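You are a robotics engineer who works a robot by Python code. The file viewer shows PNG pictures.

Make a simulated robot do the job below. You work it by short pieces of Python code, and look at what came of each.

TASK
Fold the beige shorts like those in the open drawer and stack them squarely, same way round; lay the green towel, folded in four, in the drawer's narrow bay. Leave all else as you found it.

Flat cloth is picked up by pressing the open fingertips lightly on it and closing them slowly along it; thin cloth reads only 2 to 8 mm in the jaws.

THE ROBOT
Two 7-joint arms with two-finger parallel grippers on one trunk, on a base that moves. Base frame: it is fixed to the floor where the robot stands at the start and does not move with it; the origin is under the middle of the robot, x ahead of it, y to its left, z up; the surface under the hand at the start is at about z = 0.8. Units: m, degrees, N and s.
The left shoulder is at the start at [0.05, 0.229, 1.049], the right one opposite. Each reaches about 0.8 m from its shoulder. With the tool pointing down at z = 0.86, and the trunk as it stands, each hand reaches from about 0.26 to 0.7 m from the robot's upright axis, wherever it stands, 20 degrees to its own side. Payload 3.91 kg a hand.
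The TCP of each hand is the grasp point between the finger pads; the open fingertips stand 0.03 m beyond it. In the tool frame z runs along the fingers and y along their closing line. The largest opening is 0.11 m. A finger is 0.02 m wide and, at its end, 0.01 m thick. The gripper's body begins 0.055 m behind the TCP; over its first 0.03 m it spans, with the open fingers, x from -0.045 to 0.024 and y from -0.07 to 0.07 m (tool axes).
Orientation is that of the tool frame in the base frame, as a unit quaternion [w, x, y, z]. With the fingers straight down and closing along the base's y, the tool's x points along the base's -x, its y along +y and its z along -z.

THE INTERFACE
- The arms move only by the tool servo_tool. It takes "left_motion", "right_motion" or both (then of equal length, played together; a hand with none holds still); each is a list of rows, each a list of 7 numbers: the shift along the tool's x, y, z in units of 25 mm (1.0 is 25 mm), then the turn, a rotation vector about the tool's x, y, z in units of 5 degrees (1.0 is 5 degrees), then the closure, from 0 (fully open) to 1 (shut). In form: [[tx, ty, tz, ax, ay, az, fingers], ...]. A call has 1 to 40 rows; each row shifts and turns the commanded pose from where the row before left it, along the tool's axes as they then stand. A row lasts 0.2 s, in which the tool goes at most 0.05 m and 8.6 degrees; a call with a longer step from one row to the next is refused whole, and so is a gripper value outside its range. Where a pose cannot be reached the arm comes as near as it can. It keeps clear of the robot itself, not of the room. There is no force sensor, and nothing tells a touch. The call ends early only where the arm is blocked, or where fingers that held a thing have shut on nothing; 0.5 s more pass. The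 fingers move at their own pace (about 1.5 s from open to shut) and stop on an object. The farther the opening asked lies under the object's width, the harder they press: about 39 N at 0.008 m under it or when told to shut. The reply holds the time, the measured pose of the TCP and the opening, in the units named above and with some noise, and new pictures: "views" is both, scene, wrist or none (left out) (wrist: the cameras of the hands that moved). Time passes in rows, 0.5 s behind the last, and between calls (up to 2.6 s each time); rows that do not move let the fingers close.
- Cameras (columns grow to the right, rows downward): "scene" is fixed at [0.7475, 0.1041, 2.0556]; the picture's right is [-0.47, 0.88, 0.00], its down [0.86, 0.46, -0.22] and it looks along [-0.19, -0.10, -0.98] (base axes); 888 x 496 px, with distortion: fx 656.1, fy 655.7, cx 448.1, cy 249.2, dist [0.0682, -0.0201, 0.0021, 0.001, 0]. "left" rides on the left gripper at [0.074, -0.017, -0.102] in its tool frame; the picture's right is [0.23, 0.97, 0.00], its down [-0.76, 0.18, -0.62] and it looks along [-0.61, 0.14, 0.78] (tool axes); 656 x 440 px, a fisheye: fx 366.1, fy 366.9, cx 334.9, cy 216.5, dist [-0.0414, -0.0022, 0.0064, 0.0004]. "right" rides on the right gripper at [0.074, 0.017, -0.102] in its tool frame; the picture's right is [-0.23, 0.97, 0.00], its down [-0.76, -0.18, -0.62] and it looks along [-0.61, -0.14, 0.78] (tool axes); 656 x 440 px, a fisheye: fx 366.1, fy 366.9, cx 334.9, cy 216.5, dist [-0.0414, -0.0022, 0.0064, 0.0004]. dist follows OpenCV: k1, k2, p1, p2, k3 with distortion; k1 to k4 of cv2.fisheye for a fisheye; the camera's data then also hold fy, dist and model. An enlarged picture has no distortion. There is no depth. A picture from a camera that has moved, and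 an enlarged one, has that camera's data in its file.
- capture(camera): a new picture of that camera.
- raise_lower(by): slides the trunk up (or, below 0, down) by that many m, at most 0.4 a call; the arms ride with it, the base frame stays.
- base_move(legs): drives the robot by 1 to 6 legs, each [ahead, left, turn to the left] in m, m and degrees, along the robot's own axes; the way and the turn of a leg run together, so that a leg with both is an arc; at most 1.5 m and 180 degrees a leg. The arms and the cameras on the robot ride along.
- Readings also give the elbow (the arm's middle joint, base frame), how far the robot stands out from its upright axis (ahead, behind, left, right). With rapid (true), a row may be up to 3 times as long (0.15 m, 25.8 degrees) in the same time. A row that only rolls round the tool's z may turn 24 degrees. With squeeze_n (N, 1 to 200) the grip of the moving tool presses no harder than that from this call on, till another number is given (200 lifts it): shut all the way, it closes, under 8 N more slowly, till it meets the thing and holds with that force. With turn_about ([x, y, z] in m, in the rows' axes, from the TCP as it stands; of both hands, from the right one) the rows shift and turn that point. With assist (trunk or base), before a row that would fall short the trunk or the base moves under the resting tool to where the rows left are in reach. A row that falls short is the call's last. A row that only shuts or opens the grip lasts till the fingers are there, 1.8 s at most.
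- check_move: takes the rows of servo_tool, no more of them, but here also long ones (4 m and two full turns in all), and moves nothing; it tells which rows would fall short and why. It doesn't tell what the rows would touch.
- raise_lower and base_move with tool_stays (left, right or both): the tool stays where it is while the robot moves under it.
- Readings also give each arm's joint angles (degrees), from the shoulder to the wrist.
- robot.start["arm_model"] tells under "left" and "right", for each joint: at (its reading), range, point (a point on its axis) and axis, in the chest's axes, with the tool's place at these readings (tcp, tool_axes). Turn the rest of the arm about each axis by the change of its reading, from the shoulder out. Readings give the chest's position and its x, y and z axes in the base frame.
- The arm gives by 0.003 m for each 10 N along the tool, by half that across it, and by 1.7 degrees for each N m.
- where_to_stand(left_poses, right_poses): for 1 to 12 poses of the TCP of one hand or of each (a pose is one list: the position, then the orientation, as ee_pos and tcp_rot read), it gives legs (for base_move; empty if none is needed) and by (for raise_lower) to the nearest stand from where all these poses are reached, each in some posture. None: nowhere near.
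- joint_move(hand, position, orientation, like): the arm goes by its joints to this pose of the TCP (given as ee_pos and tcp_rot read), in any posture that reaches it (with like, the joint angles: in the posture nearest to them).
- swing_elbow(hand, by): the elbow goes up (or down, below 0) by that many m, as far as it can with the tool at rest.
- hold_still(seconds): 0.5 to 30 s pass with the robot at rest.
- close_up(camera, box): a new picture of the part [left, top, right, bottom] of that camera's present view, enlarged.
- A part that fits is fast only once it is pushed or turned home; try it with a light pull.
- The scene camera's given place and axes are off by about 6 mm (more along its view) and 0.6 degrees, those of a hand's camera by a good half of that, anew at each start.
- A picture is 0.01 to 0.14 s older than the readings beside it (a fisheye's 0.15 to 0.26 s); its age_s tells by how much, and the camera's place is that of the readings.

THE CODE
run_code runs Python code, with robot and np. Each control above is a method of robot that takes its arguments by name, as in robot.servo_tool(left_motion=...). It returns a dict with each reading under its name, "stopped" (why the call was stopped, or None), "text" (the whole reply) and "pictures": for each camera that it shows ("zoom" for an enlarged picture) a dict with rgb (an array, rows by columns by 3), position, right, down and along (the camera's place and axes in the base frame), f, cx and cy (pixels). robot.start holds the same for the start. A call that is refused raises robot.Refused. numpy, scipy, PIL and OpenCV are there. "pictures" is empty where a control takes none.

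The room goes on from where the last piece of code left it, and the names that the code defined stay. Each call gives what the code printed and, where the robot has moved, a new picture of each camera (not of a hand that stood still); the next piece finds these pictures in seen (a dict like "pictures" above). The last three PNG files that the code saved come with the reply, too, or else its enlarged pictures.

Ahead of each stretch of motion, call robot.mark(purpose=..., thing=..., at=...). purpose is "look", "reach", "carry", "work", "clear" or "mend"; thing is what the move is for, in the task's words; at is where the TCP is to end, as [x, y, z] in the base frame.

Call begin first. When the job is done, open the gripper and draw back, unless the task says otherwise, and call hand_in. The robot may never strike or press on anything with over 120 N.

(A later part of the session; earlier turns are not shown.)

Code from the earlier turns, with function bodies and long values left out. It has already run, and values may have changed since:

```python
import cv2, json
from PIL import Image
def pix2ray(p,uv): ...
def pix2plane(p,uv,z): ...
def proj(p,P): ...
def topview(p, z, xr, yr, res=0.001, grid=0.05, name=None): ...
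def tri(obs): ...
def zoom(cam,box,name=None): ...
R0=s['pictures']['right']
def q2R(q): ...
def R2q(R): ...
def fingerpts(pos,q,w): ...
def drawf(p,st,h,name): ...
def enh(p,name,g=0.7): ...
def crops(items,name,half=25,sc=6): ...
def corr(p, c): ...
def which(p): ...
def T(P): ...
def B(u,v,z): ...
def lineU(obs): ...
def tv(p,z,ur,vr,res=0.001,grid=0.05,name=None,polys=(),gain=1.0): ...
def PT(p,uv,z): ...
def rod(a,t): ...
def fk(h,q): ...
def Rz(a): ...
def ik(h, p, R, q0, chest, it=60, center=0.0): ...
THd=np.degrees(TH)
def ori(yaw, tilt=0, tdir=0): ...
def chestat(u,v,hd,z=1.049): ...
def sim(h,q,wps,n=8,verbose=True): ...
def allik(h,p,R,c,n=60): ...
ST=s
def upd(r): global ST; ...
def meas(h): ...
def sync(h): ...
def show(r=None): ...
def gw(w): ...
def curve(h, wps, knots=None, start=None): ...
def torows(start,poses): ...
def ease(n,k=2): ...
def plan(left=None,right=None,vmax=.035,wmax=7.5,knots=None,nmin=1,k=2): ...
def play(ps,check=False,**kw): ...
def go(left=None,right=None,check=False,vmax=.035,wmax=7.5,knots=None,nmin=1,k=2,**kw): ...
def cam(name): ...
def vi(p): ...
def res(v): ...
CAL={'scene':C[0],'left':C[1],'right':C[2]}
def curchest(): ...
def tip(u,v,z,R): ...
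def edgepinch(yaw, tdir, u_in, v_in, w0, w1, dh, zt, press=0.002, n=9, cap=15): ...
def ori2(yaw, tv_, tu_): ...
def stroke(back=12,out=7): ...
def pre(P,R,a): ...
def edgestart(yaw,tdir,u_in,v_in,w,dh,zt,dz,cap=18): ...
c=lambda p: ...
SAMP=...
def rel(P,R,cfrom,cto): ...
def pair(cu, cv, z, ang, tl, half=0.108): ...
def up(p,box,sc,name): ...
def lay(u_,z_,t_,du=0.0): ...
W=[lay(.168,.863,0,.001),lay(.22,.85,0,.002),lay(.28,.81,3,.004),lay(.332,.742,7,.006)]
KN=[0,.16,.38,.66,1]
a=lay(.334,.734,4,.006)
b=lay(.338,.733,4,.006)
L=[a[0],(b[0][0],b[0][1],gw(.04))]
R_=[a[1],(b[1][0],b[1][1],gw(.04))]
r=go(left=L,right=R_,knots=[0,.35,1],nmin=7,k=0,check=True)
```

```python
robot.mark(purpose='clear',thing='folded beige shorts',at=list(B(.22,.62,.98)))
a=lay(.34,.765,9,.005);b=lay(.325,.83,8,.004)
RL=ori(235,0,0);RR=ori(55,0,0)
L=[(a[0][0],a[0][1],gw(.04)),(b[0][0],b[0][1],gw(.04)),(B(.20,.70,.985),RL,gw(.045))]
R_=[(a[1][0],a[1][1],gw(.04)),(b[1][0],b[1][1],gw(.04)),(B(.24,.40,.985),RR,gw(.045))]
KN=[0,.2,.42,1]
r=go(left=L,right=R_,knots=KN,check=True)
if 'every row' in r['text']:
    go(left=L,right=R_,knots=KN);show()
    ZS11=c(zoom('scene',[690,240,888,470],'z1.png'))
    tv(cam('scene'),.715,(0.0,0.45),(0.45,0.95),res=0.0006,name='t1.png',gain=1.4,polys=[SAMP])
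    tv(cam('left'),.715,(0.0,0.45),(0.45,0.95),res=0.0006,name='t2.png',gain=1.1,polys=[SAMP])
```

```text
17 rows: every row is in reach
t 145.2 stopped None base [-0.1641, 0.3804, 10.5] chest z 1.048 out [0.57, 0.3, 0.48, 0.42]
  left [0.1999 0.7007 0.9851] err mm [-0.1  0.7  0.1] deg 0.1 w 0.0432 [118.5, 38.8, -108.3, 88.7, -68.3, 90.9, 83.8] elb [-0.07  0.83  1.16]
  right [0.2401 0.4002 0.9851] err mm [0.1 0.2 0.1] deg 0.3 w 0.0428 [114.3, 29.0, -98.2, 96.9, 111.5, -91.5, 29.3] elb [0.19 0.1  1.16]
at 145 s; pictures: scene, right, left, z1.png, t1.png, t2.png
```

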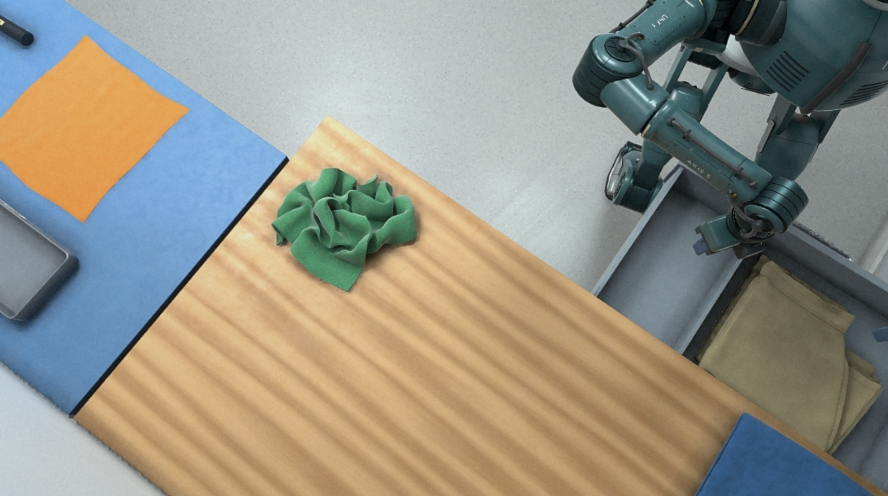

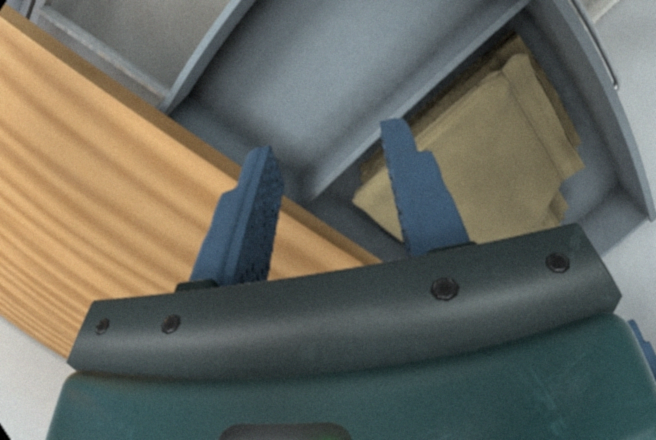

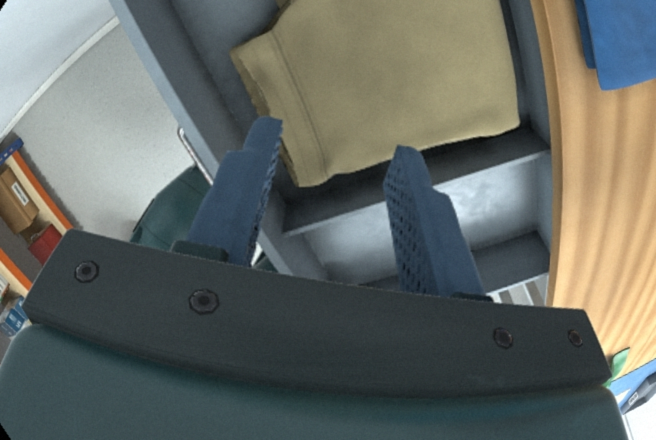

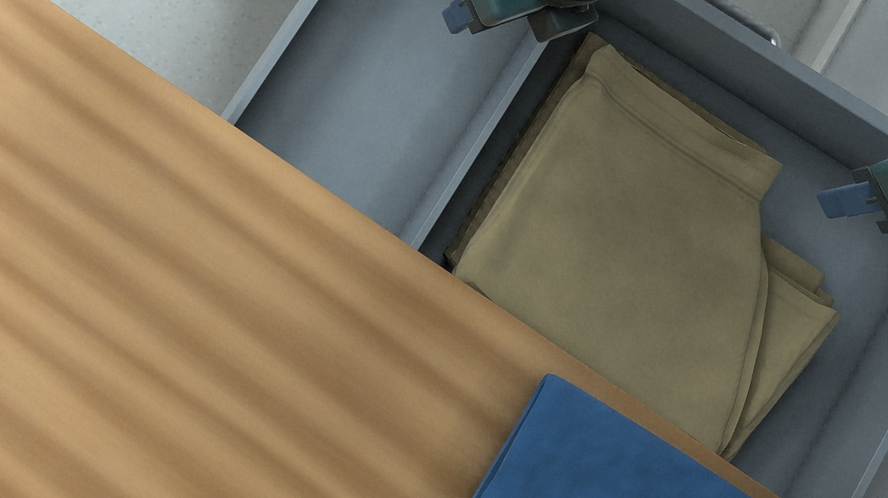

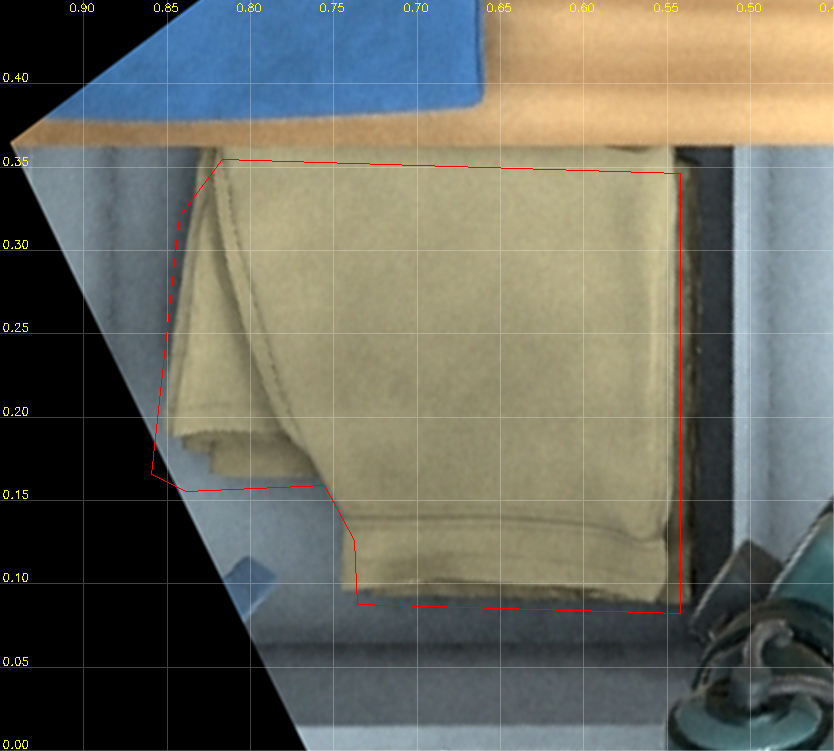

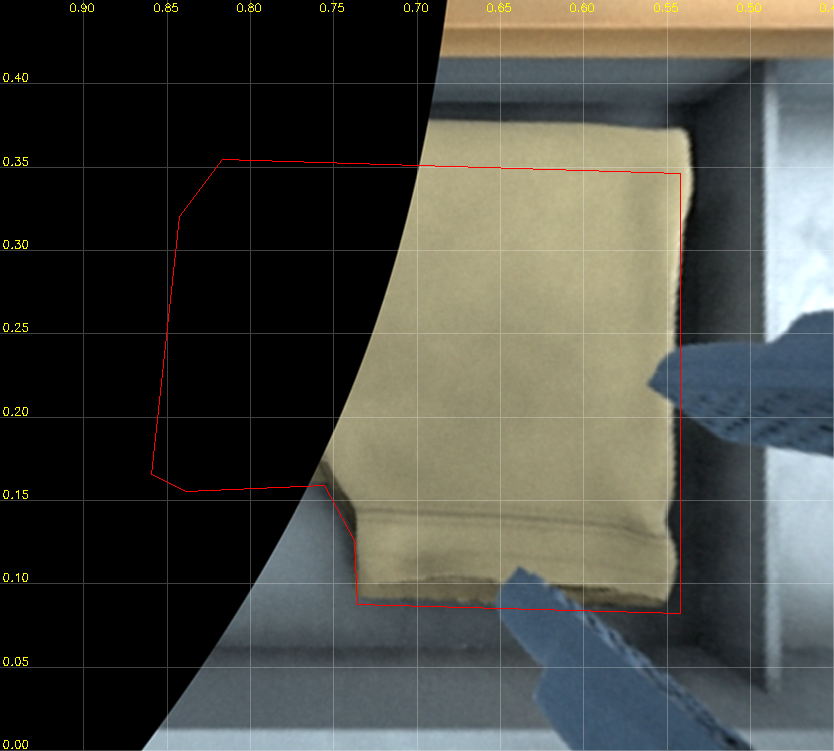

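```python
ZT1=c(zoom('scene',[262,160,432,300]));ZT2=c(zoom('scene',[262,205,362,295]));ZT3=c(zoom('scene',[320,160,425,250]))
def big(p,name,box=None,sc=1.5,g=0.9):
    im=p['rgb'] if box is None else p['rgb'][box[1]:box[3],box[0]:box[2]]
    im=cv2.resize(im,None,fx=sc,fy=sc,interpolation=cv2.INTER_CUBIC);enh({'rgb':im},name,g)
big(ZT1,'z1.png',(150,0,750,498),2)
big(R0,'z2.png',(230,60,480,270),4.5)
tv(ZT1,.815,(0.40,0.70),(-0.34,-0.02),res=0.0003,grid=.02,name='t1.png',gain=1.2);
```

```text
at 145 s; pictures: z1.png, z2.png, t1.png
```

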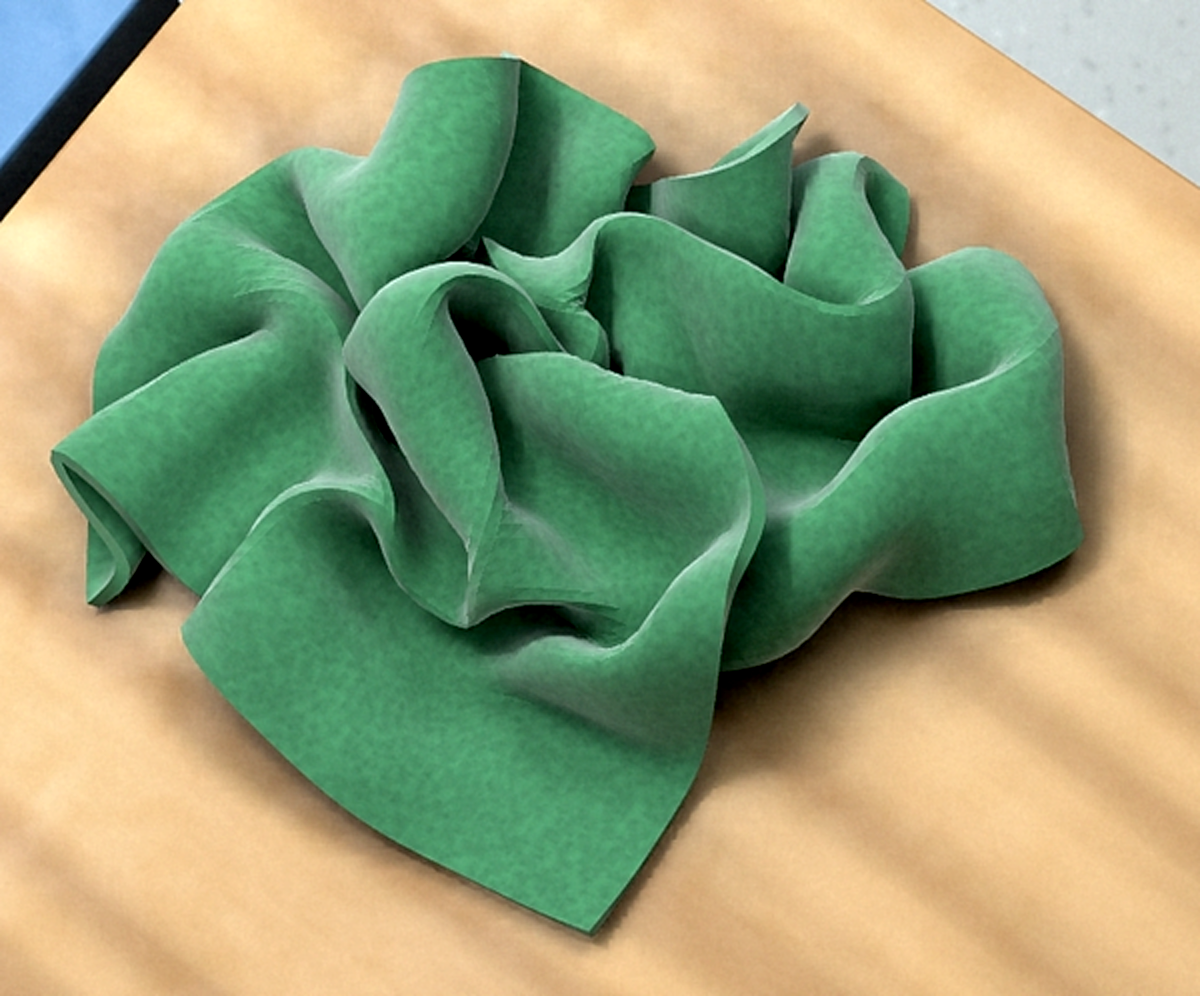

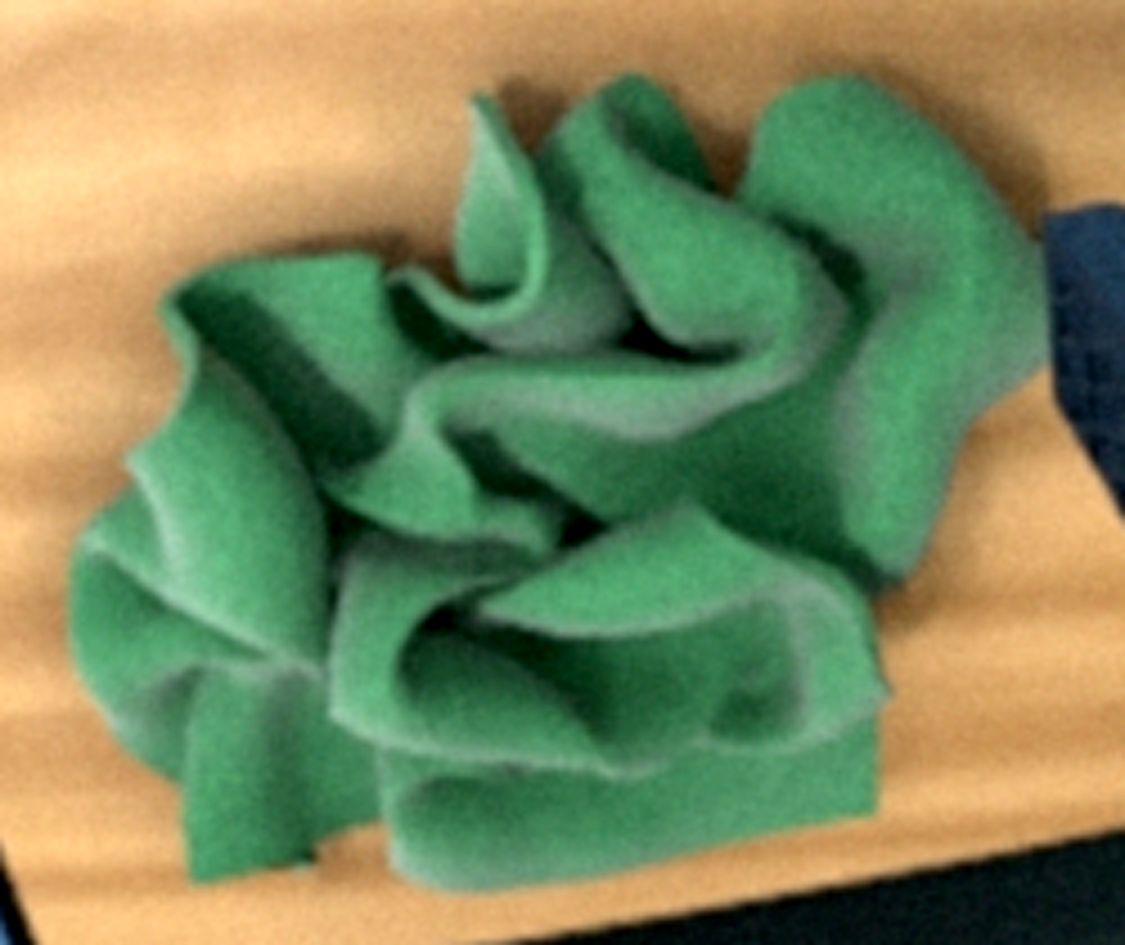

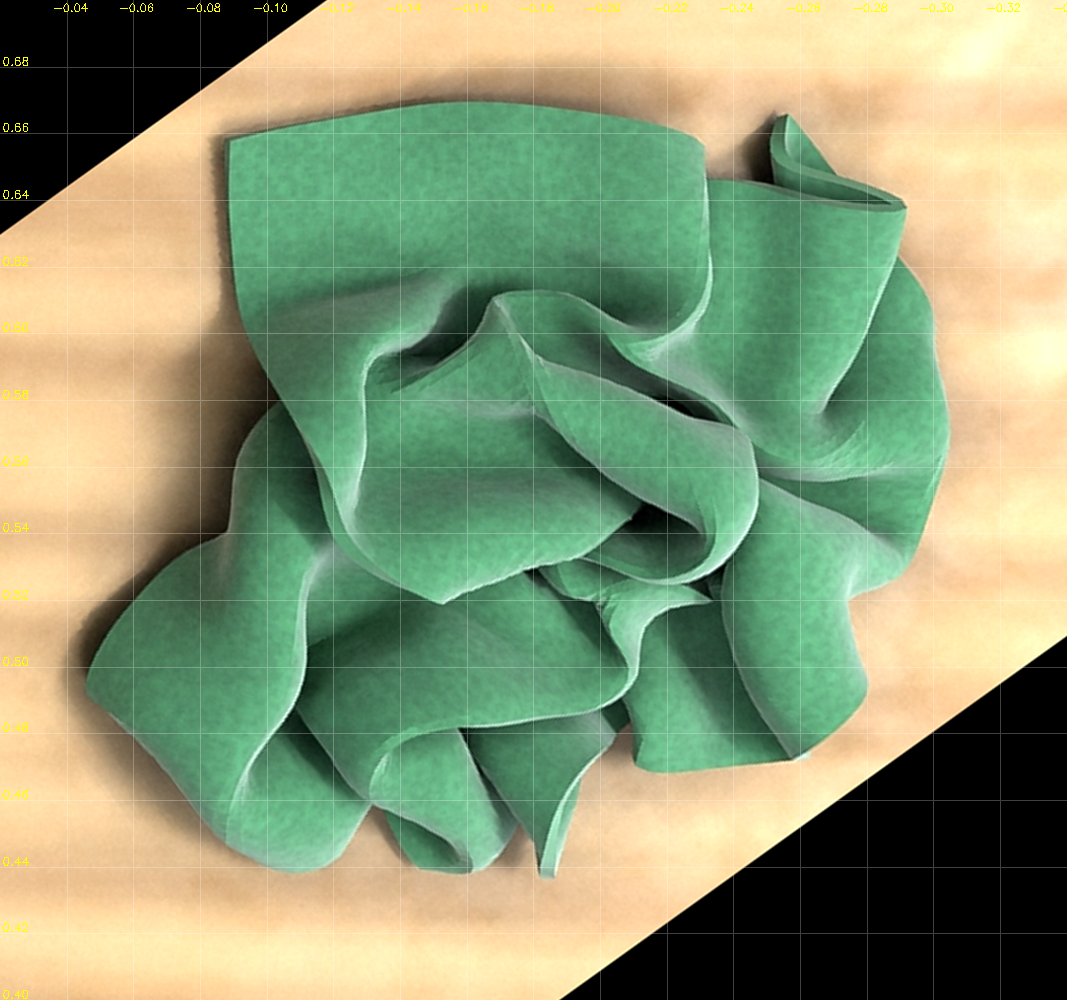

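```python
def basepose():
    x,y,hd=ST['robot x, y, heading'];t=T(np.array([x,y,0]));return np.array([t[0],t[1],hd-THd])
def legs_to(*goals):
    cur=basepose();out=[]
    for g in goals:
        d=np.array(g[:2])-cur[:2];dh=g[2]-cur[2];m=np.radians(cur[2]+dh/2);k=1/np.sinc(dh/360)
        out.append([float(k*(d[0]*np.cos(m)+d[1]*np.sin(m))),float(k*(-d[0]*np.sin(m)+d[1]*np.cos(m))),float(dh)]);cur=np.array(g,float)
    return out
robot.mark(purpose='reach',thing='green towel',at=list(B(.60,-.17,.985)))
lg=legs_to((-.19,.07,0),(.11,-.06,0));print(lg)
upd(robot.base_move(legs=lg));sync('left');sync('right');show();print(basepose())
```

```text
[[-0.023573364448845793, -0.28744298510448446, -17.797466431838274], [0.3, -0.13, 0.0]]
t 150.3 stopped None base [0.101, -0.07, -7.5] chest z 1.048 out [0.57, 0.3, 0.48, 0.42]
  left [0.6077 0.1413 0.9848] err mm [0. 0. 0.] deg 0.0 w 0.0432 [118.4, 38.8, -108.3, 88.6, -68.3, 90.9, 83.7] elb [0.39 0.35 1.16]
  right [ 0.5537 -0.1566  0.9848] err mm [0. 0. 0.] deg 0.0 w 0.0428 [114.3, 28.9, -98.2, 96.8, 111.5, -91.5, 29.3] elb [ 0.42 -0.42  1.16]
[ 0.1091 -0.0566 -0.2025]
at 150 s; pictures: scene, right, left
```

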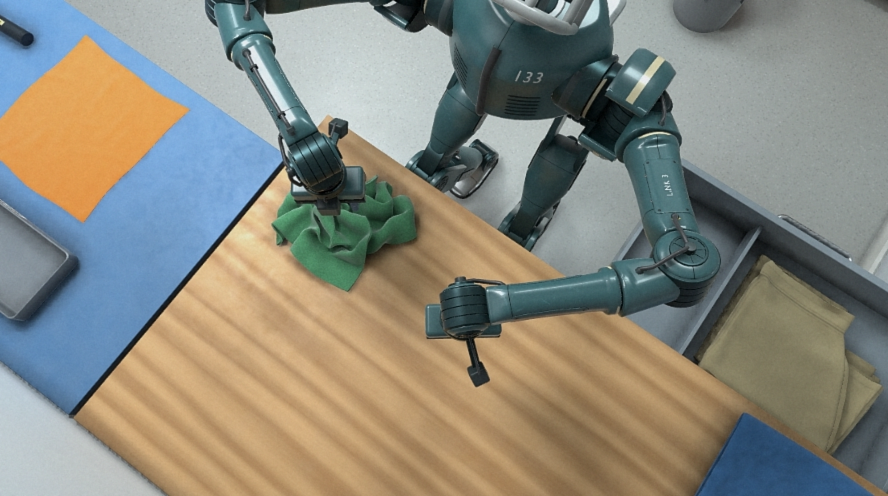

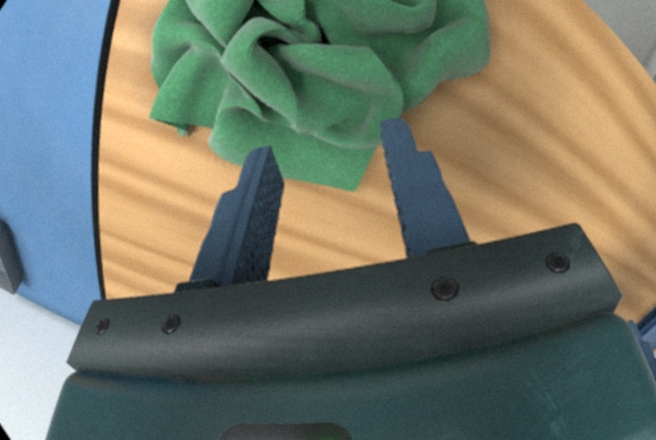

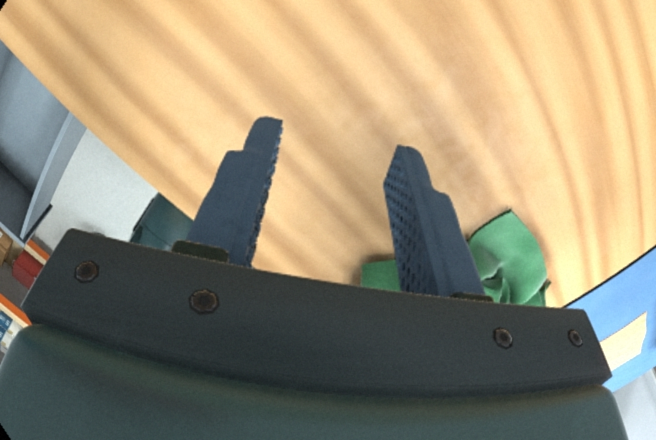

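```python
robot.mark(purpose='reach',thing='green towel, two neighbouring corners',at=list(B(.665,-.26,.84)))
L=[(B(.655,-.085,.915),ori(272),gw(.045))];R_=[(B(.675,-.268,.92),ori(140),gw(.045))]
r=go(left=L,right=R_,check=True)
if 'every row' in r['text']:
    go(left=L,right=R_);show()
    L12=cam('left');R12=cam('right')
    ZR12=corr(zoom('right',[220,20,460,260],'z1.png'),CAL['right']);ZL12=corr(zoom('left',[220,20,520,280],'z2.png'),CAL['left'])
    big(ZT2,'z3.png',None,1.3)
```

```text
16 rows: every row is in reach
t 154.2 stopped None base [0.1015, -0.0703, -7.5] chest z 1.049 out [0.63, 0.3, 0.3, 0.44]
  left [ 0.655  -0.0854  0.9146] err mm [-0.  -0.4 -0.4] deg 0.5 w 0.0432 [107.1, -1.3, -111.0, 56.1, -63.6, 82.9, 144.2] elb [0.46 0.14 1.13]
  right [ 0.6752 -0.2674  0.9206] err mm [0.2 0.6 0.6] deg 0.2 w 0.0428 [100.2, 32.4, -95.8, 71.7, 98.2, -92.3, -101.2] elb [ 0.43 -0.44  1.1 ]
at 154 s; pictures: scene, right, left, z1.png, z2.png, z3.png
```

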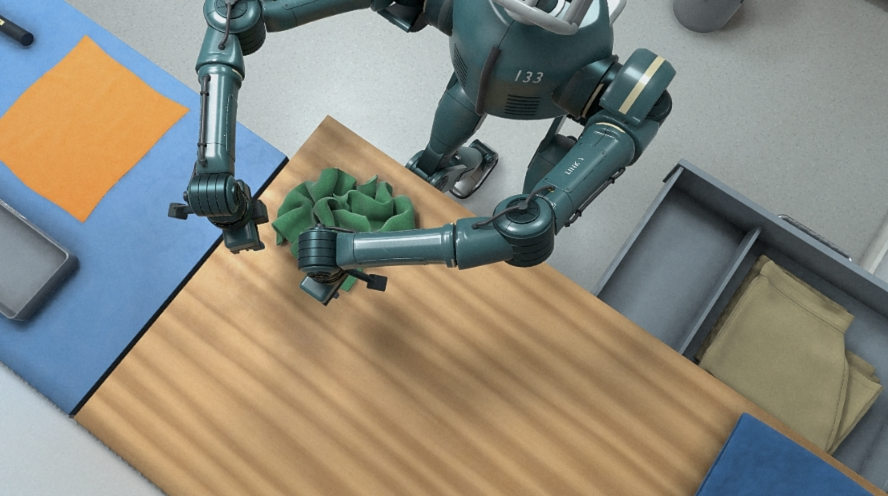

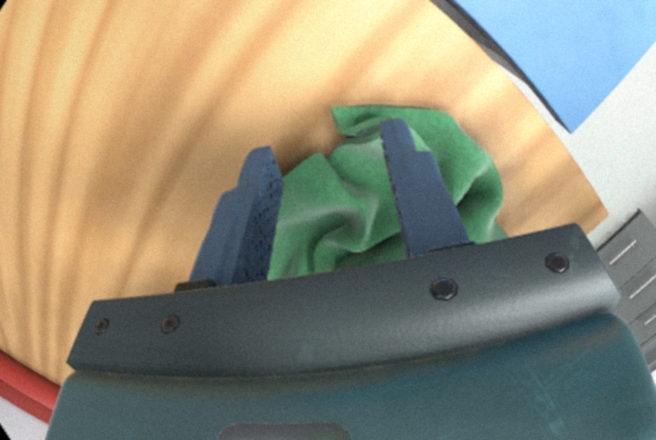

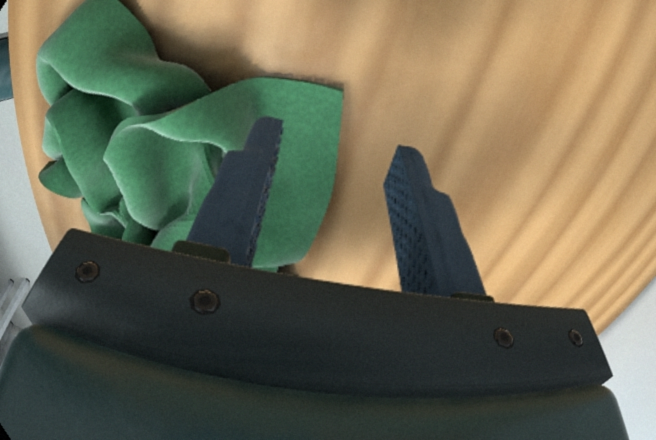

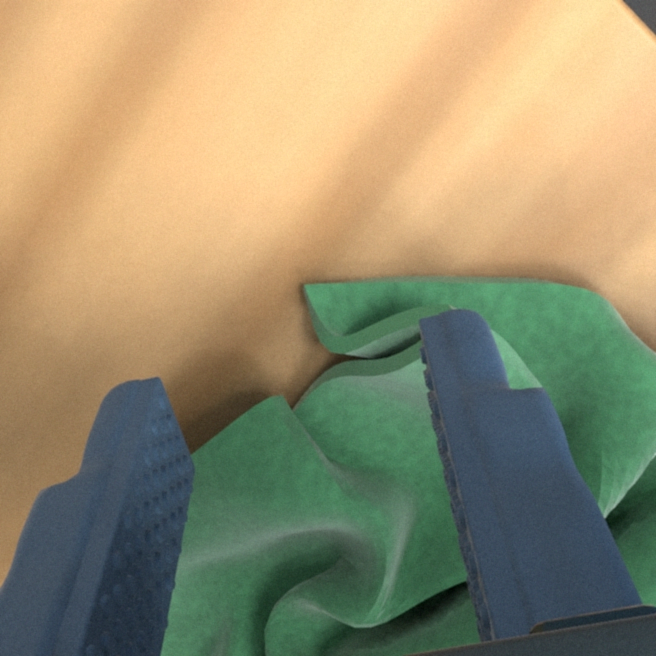

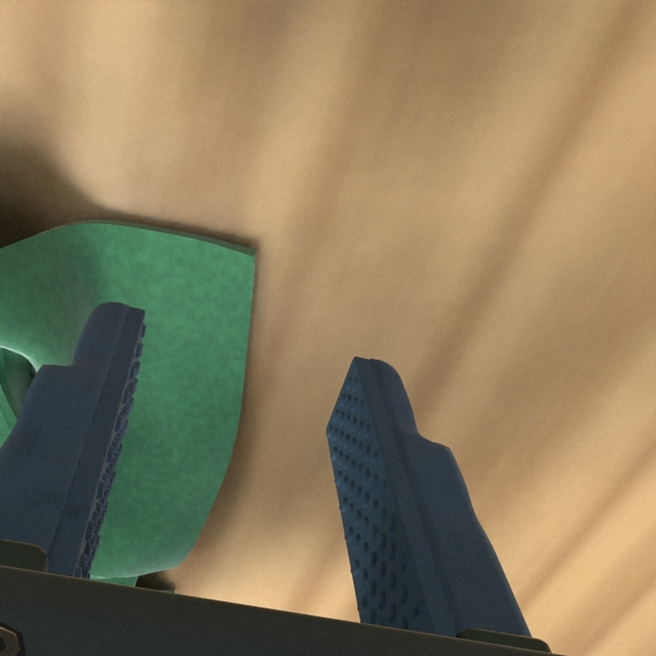

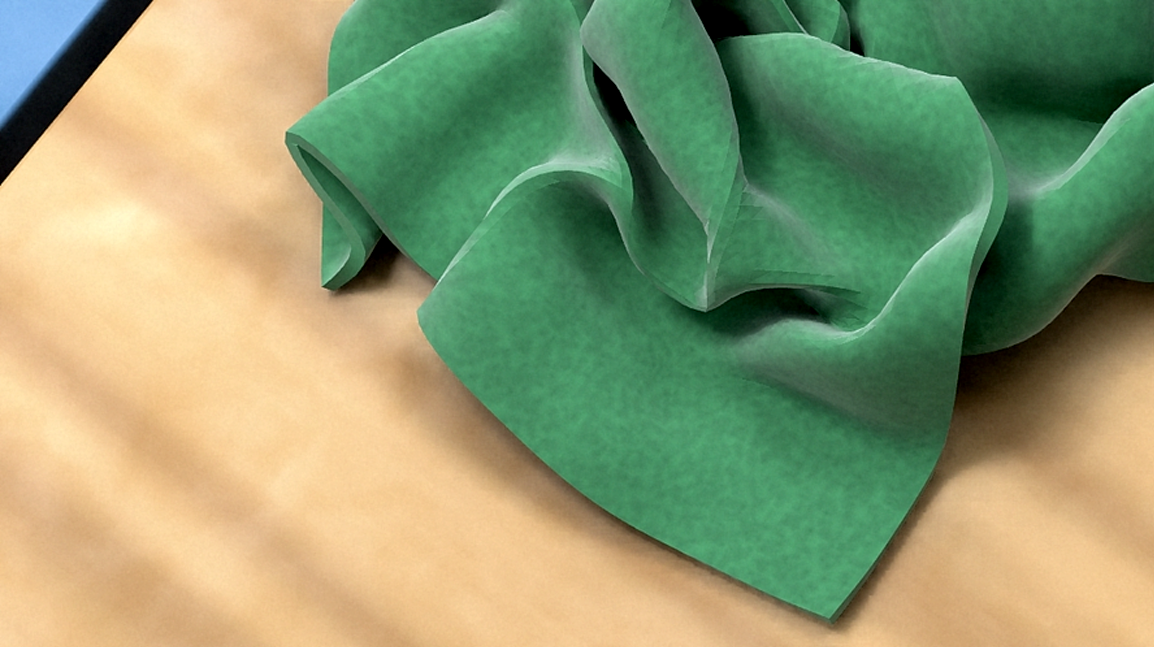

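```python
print(T(tri([(ZL12,(256,252)),(ZT2,(833/1.3,622/1.3))])[0]),T(tri([(ZR12,(304,285)),(ZT2,(325/1.3,288/1.3))])[0]),PT(ZL12,[(256,252),(243,420)],.804))
aL=(278,188,.629,-.112)
robot.mark(purpose='reach',thing='green towel, free corner',at=list(B(.648,-.109,.83)))
go(left=[edgestart(*aL,.042,.003,.7985,.025),edgestart(*aL,.042,.003,.7985,-.0015)],knots=[0,.55,1],nmin=8);show()
zoom('left',[220,60,460,260],'z1.png');
```

```text
[ 0.6587 -0.0871  0.8082] [ 0.6666 -0.2579  0.8064] [[ 0.6601 -0.0867  0.804 ]
 [ 0.6725 -0.1505  0.804 ]]
t 156.1 stopped None base [0.1015, -0.0703, -7.5] chest z 1.049 out [0.63, 0.3, 0.3, 0.44]
  left [ 0.6511 -0.1091  0.8303] err mm [-0.4 -0.2  1.6] deg 0.3 w 0.0432 [97.6, -6.9, -114.0, 49.1, -64.7, 78.4, 148.9] elb [0.47 0.11 1.08]
  right [ 0.6752 -0.2674  0.9208] err mm [0.2 0.6 0.8] deg 0.2 w 0.0428 [100.2, 32.3, -95.8, 71.7, 98.2, -92.3, -101.2] elb [ 0.43 -0.44  1.1 ]
at 156 s; pictures: scene, left, z1.png
```

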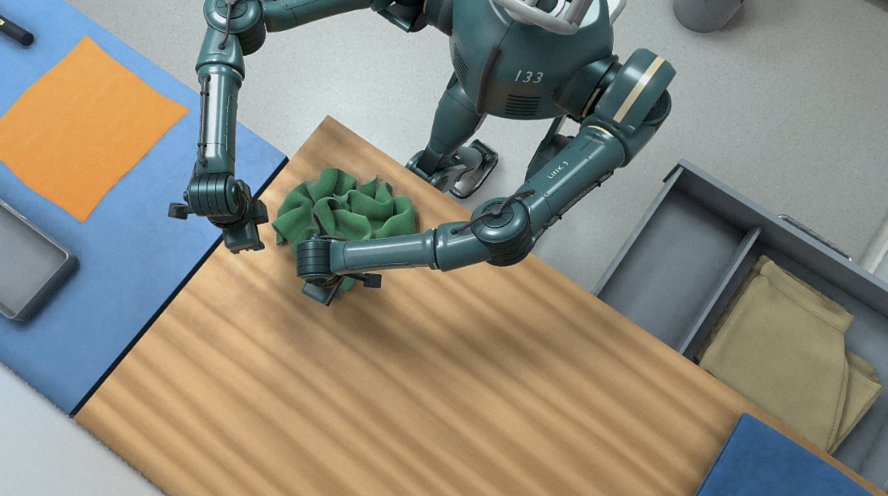

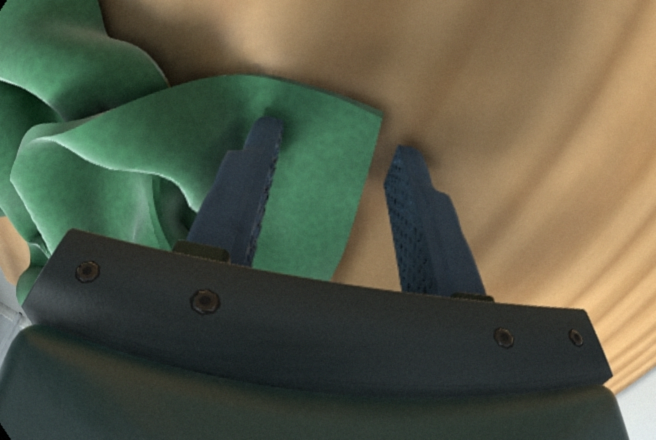

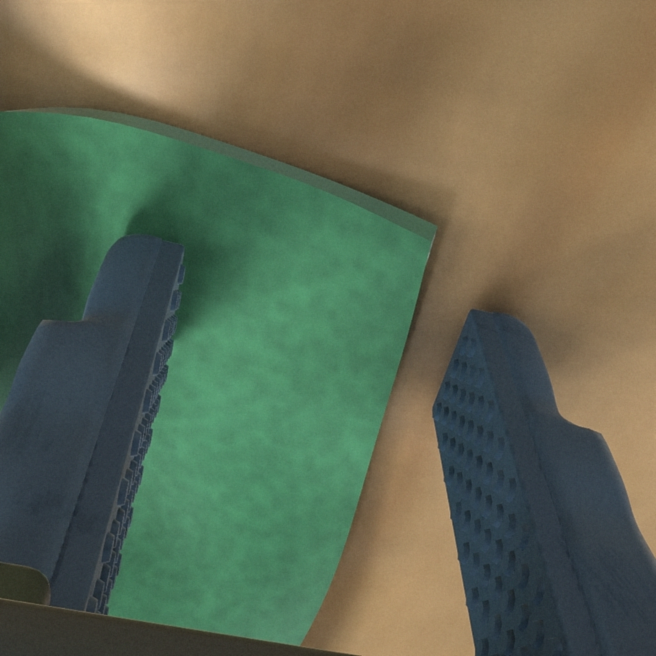

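```python
robot.mark(purpose='work',thing='green towel, draw the edge out',at=list(B(.655,.04,.89)))
play({'left':edgepinch(*aL,.042,.008,.003,.7985,press=.0012,n=8,cap=10)});show()
go(left=[(B(.64,-.10,.87),ori(276),1.),(B(.655,.04,.885),ori(272),1.)],vmax=.02);show()
zoom('left',[220,60,460,260],'z1.png');ZT4=c(zoom('scene',[240,150,470,340],'z2.png'));R13=cam('right');Image.fromarray(R13['rgb']).save('z3.png')
```

```text
t 158.4 stopped None base [0.1015, -0.0703, -7.5] chest z 1.049 out [0.63, 0.3, 0.3, 0.44]
  left [ 0.6379 -0.1114  0.8308] err mm [ 0.1 -0.6  1.6] deg 0.3 w 0.0043 [96.1, -7.2, -112.1, 46.5, -61.3, 82.7, 146.9] elb [0.47 0.11 1.07]
  right [ 0.6752 -0.2674  0.9207] err mm [0.2 0.6 0.7] deg 0.2 w 0.0428 [100.2, 32.4, -95.8, 71.7, 98.2, -92.3, -101.2] elb [ 0.43 -0.44  1.1 ]
t 162.2 stopped None base [0.1015, -0.0703, -7.5] chest z 1.0479 out [0.63, 0.3, 0.38, 0.44]
  left [0.6548 0.0402 0.8839] err mm [-0.2  0.2 -1.1] deg 0.2 w 0.0043 [108.8, 18.9, -116.2, 74.6, -66.9, 76.5, 141.1] elb [0.45 0.25 1.14]
  right [ 0.6754 -0.2674  0.9206] err mm [0.4 0.6 0.6] deg 0.2 w 0.0428 [100.3, 32.3, -95.8, 71.6, 98.2, -92.4, -101.2] elb [ 0.43 -0.44  1.1 ]
at 163 s; pictures: scene, left, z1.png, z2.png, z3.png
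```

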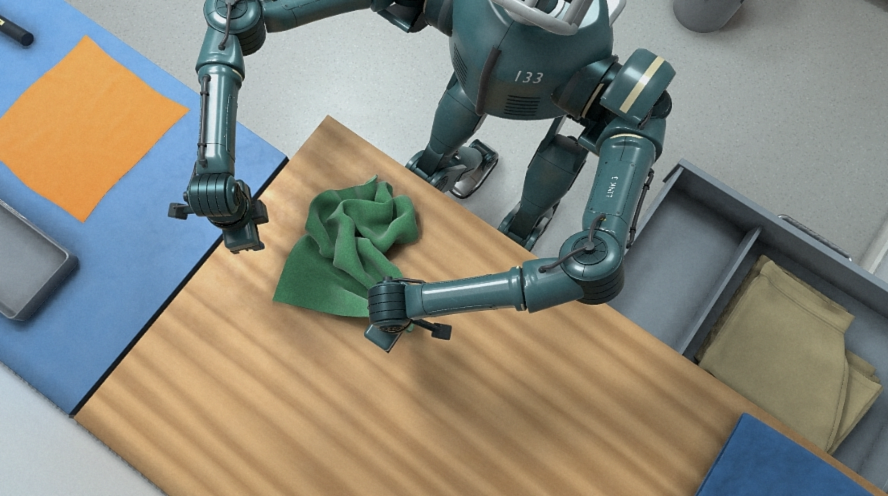

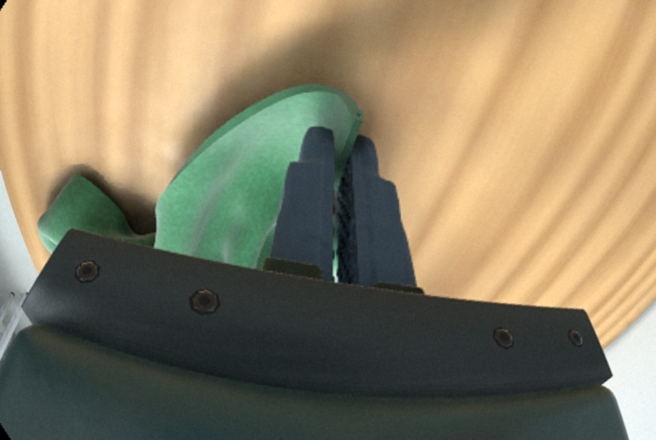

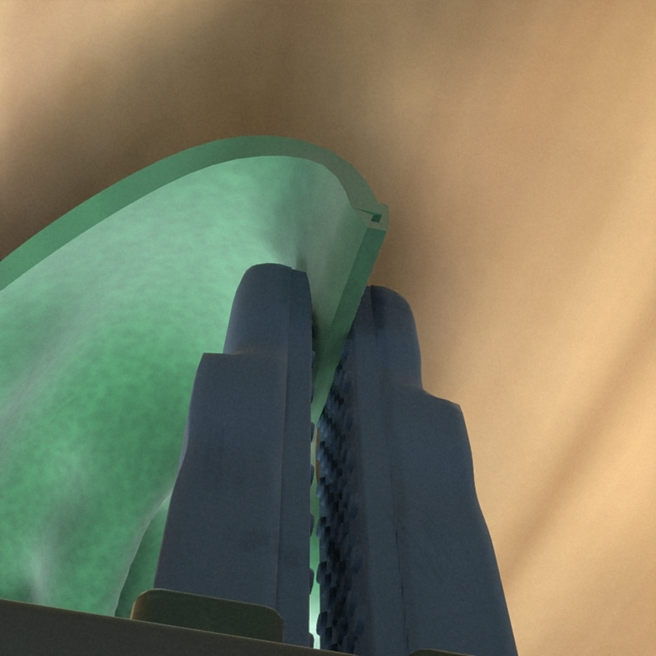

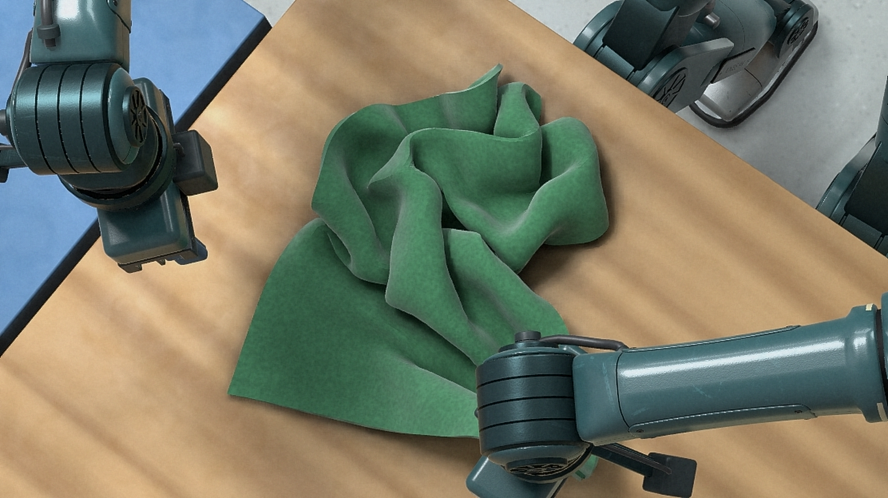

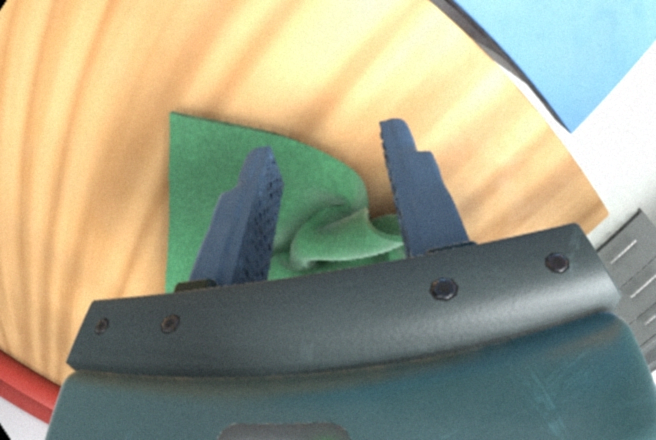

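```python
Bc,r_=tri([(ZT4,(230,395)),(R13,(171,112))]);print(T(Bc),r_)
print(PT(R13,[(171,112),(168,200),(166,290),(250,127)],.804),PT(ZT4,[(230,395),(300,411),(400,432),(475,437),(258,300)],.804))
tv(ZT4,.805,(0.40,0.80),(-0.34,0.1),res=0.0005,grid=.02,name='t1.png',gain=1.1);
```

```text
[ 0.7559 -0.1944  0.8048] [array([-1.5,  1.2]), array([1.5, 1.1])]
[[ 0.7573 -0.1941  0.804 ]
 [ 0.7302 -0.1214  0.804 ]
 [ 0.6947 -0.0056  0.804 ]
 [ 0.7035 -0.2149  0.804 ]] [[ 0.7546 -0.1944  0.804 ]
 [ 0.7339 -0.1453  0.804 ]
 [ 0.7034 -0.0764  0.804 ]
 [ 0.6744 -0.0297  0.804 ]
 [ 0.6872 -0.2229  0.804 ]]
at 163 s; pictures: t1.png
```

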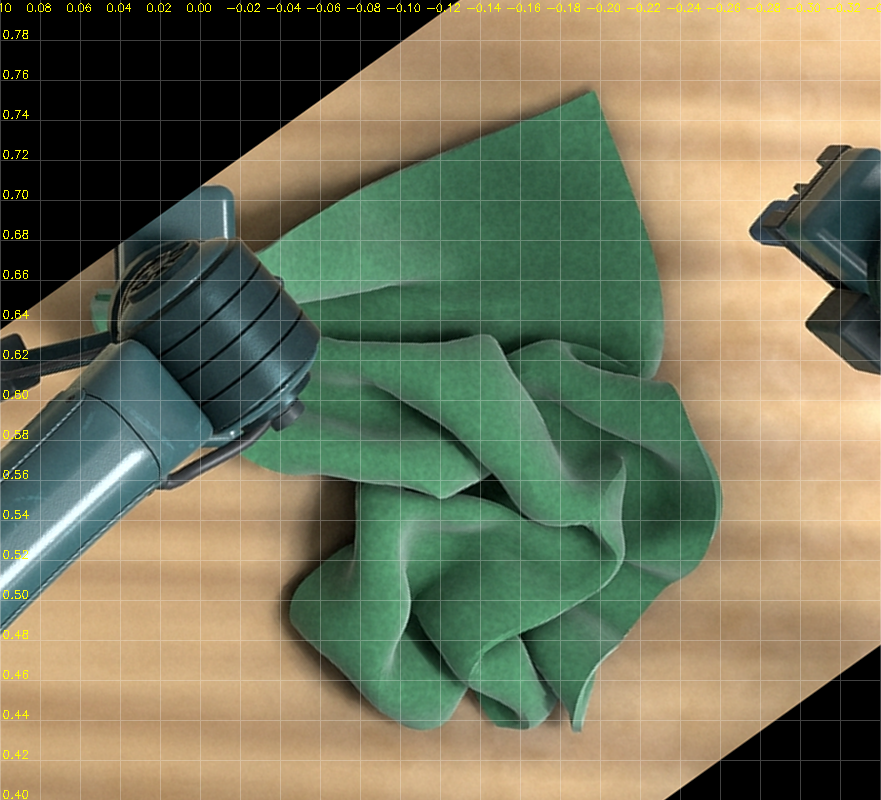

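```python
aR=(111,201,.7175,-.1855)
robot.mark(purpose='reach',thing='green towel, second corner',at=list(B(.737,-.178,.83)))
R_=[edgestart(*aR,.042,.002,.8000,.04),edgestart(*aR,.042,.002,.8000,-.002)]
ps=plan(right=R_,knots=[0,.6,1],nmin=10)
pp=edgepinch(*aR,.042,.008,.002,.8000,press=.0015,n=8,cap=6)
r=play({'right':ps['right']+pp},check=True)
if 'every row' in r['text']:
    play(ps);show();zoom('right',[200,60,460,260],'z2.png')
```

```text
19 rows: every row is in reach
t 165.2 stopped None base [0.1015, -0.0703, -7.5] chest z 1.0479 out [0.69, 0.3, 0.38, 0.3]
  left [0.655  0.0398 0.8843] err mm [ 0.  -0.2 -0.7] deg 0.2 w 0.0043 [108.8, 18.8, -116.2, 74.4, -66.9, 76.6, 141.0] elb [0.45 0.25 1.14]
  right [ 0.7388 -0.1775  0.8324] err mm [0.6 0.1 3.2] deg 0.3 w 0.0428 [90.0, 4.6, -98.9, 32.8, 97.5, -87.4, -83.0] elb [ 0.47 -0.3   1.04]
at 165 s; pictures: scene, right, z2.png
```

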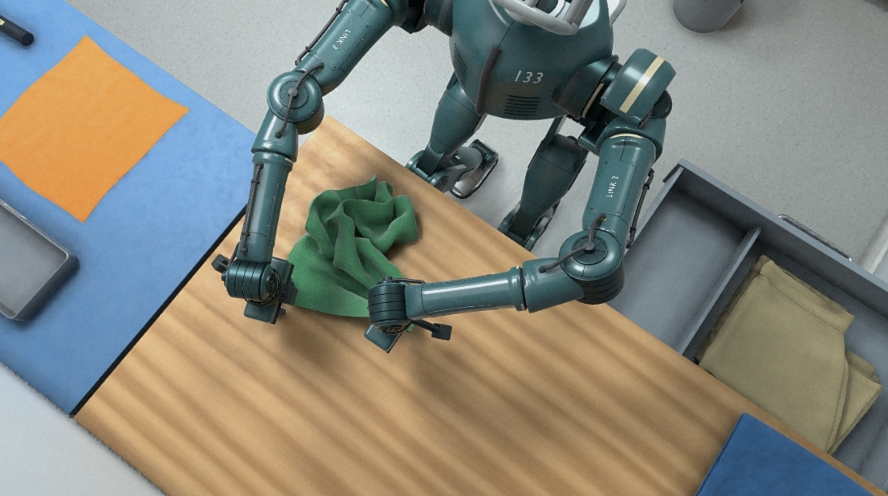

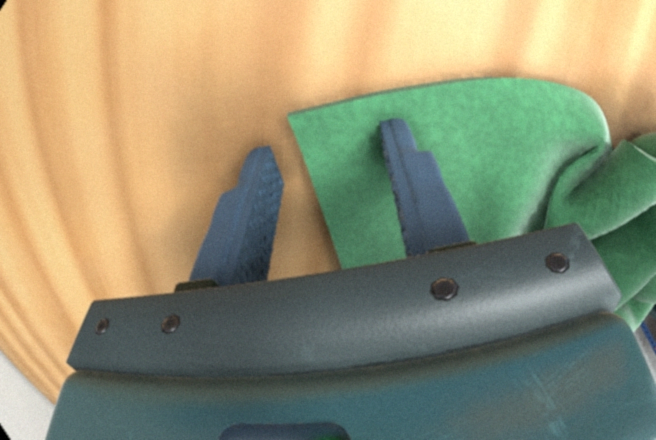

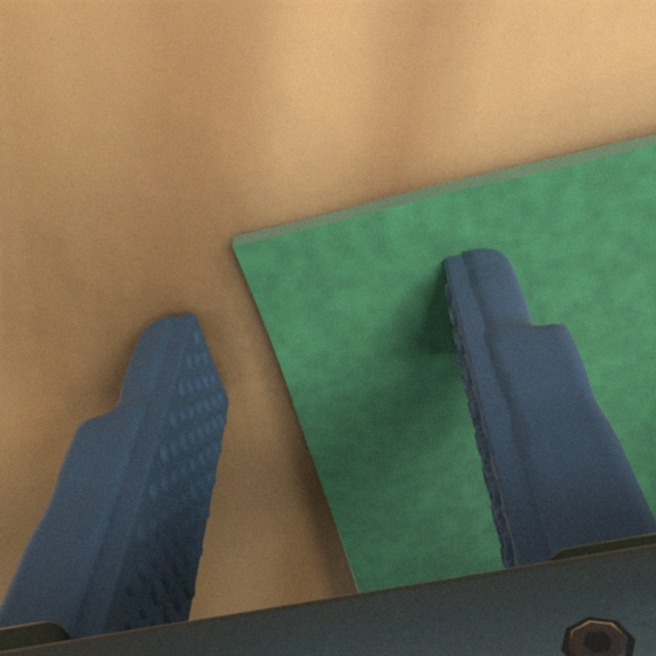

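```python
robot.mark(purpose='work',thing='green towel, lift by two corners to spread it',at=list(B(.48,-.05,1.08)))
play({'right':edgepinch(*aR,.042,.008,.003,.8010,press=.001,n=8,cap=8)});show()
CV=-.055;HW=.123
def tw(u_,z_,t_=0,hw=None,cv=None):
    hw=HW if hw is None else hw;cv=CV if cv is None else cv
    a=ori(270,t_,0);b=ori(90,t_,0)
    return (tip(u_,cv+hw,z_,a),a,1.),(tip(u_,cv-hw,z_,b),b,1.)
w=tw(.50,1.06,8)
L=[(B(.635,.052,.915),ori(274),1.),w[0]];R_=[(B(.68,-.182,.905),ori(100),1.),w[1]]
r=go(left=L,right=R_,knots=[0,.3,1],vmax=.025,check=True)
if 'every row' in r['text'] and ST['right_gripper_width']>.002:
    go(left=L,right=R_,knots=[0,.3,1],vmax=.025);show()
    zoom('right',[200,60,460,260],'z2.png')
```

```text
t 167.6 stopped None base [0.1015, -0.0703, -7.5] chest z 1.0478 out [0.69, 0.3, 0.38, 0.3]
  left [0.6548 0.04   0.8844] err mm [-0.2  0.  -0.6] deg 0.2 w 0.0043 [108.8, 18.8, -116.1, 74.6, -66.8, 76.6, 141.0] elb [0.45 0.25 1.14]
  right [ 0.725  -0.1821  0.8331] err mm [-0.1  0.5  1.4] deg 0.2 w 0.0034 [89.6, 2.9, -98.6, 29.4, 98.1, -93.2, -84.8] elb [ 0.47 -0.29  1.04]
20 rows: every row is in reach
t 172.2 stopped None base [0.1015, -0.0703, -7.5] chest z 1.0479 out [0.44, 0.3, 0.46, 0.45]
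  left [0.4952 0.0689 1.0891] err mm [-0.7  0.9 -0.6] deg 0.2 w 0.0043 [139.6, 36.6, -105.8, 106.9, -55.7, 90.8, 155.8] elb [0.34 0.34 1.24]
  right [ 0.4965 -0.1775  1.0902] err mm [0.6 0.5 0.5] deg 0.1 w 0.0027 [122.6, 35.0, -84.9, 105.5, 115.0, -102.4, -15.9] elb [ 0.38 -0.45  1.19]
at 172 s; pictures: scene, right, left, z2.png
```

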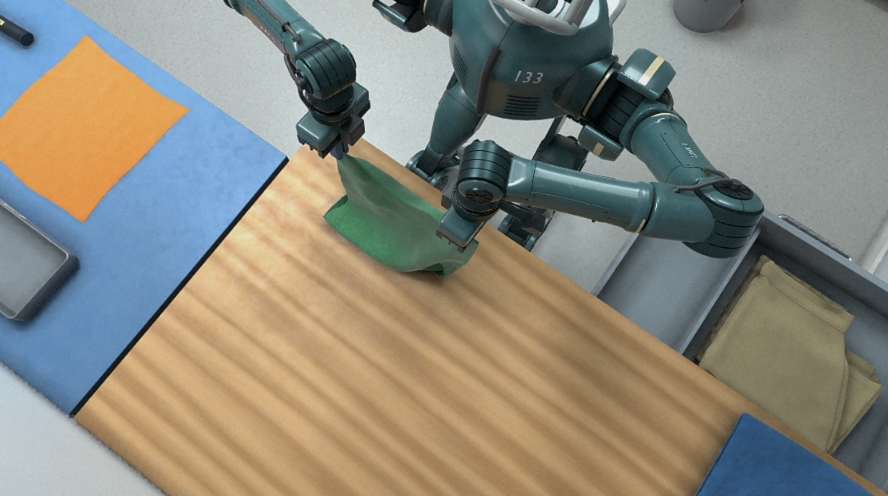

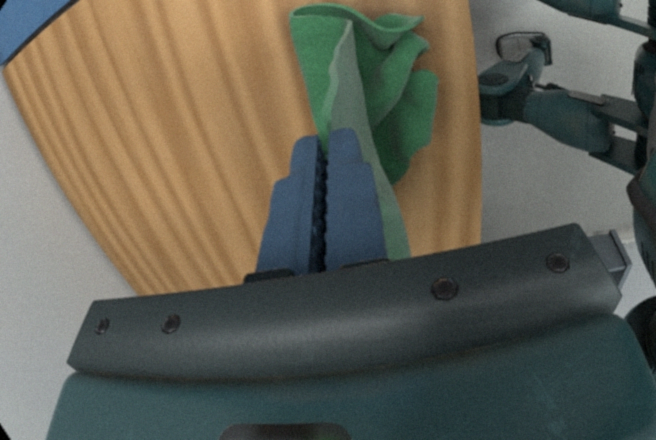

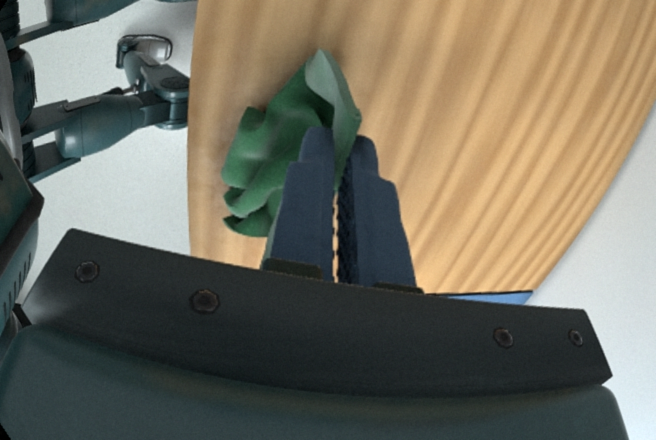

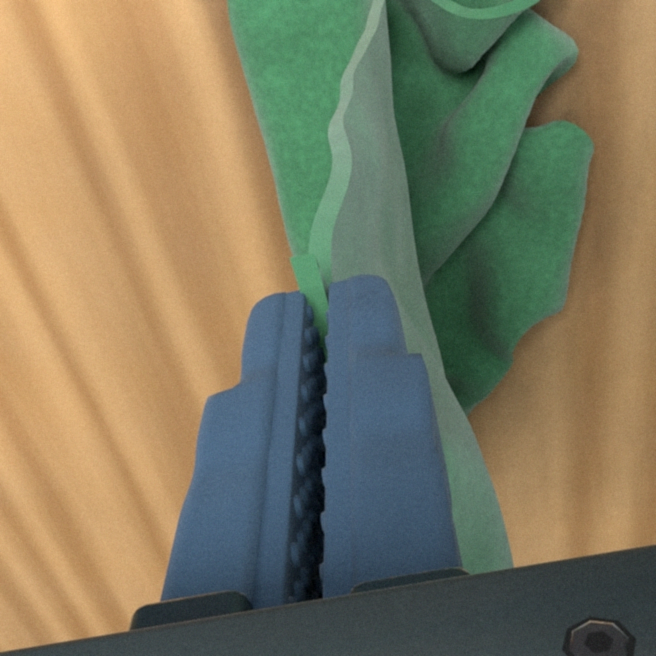

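```python
zoom('right',[280,100,370,190],'z1.png');zoom('left',[290,80,400,200],'z2.png');ZT5=c(zoom('scene',[300,130,490,290],'z3.png'))
```

```text
at 174 s; pictures: z1.png, z2.png, z3.png
```

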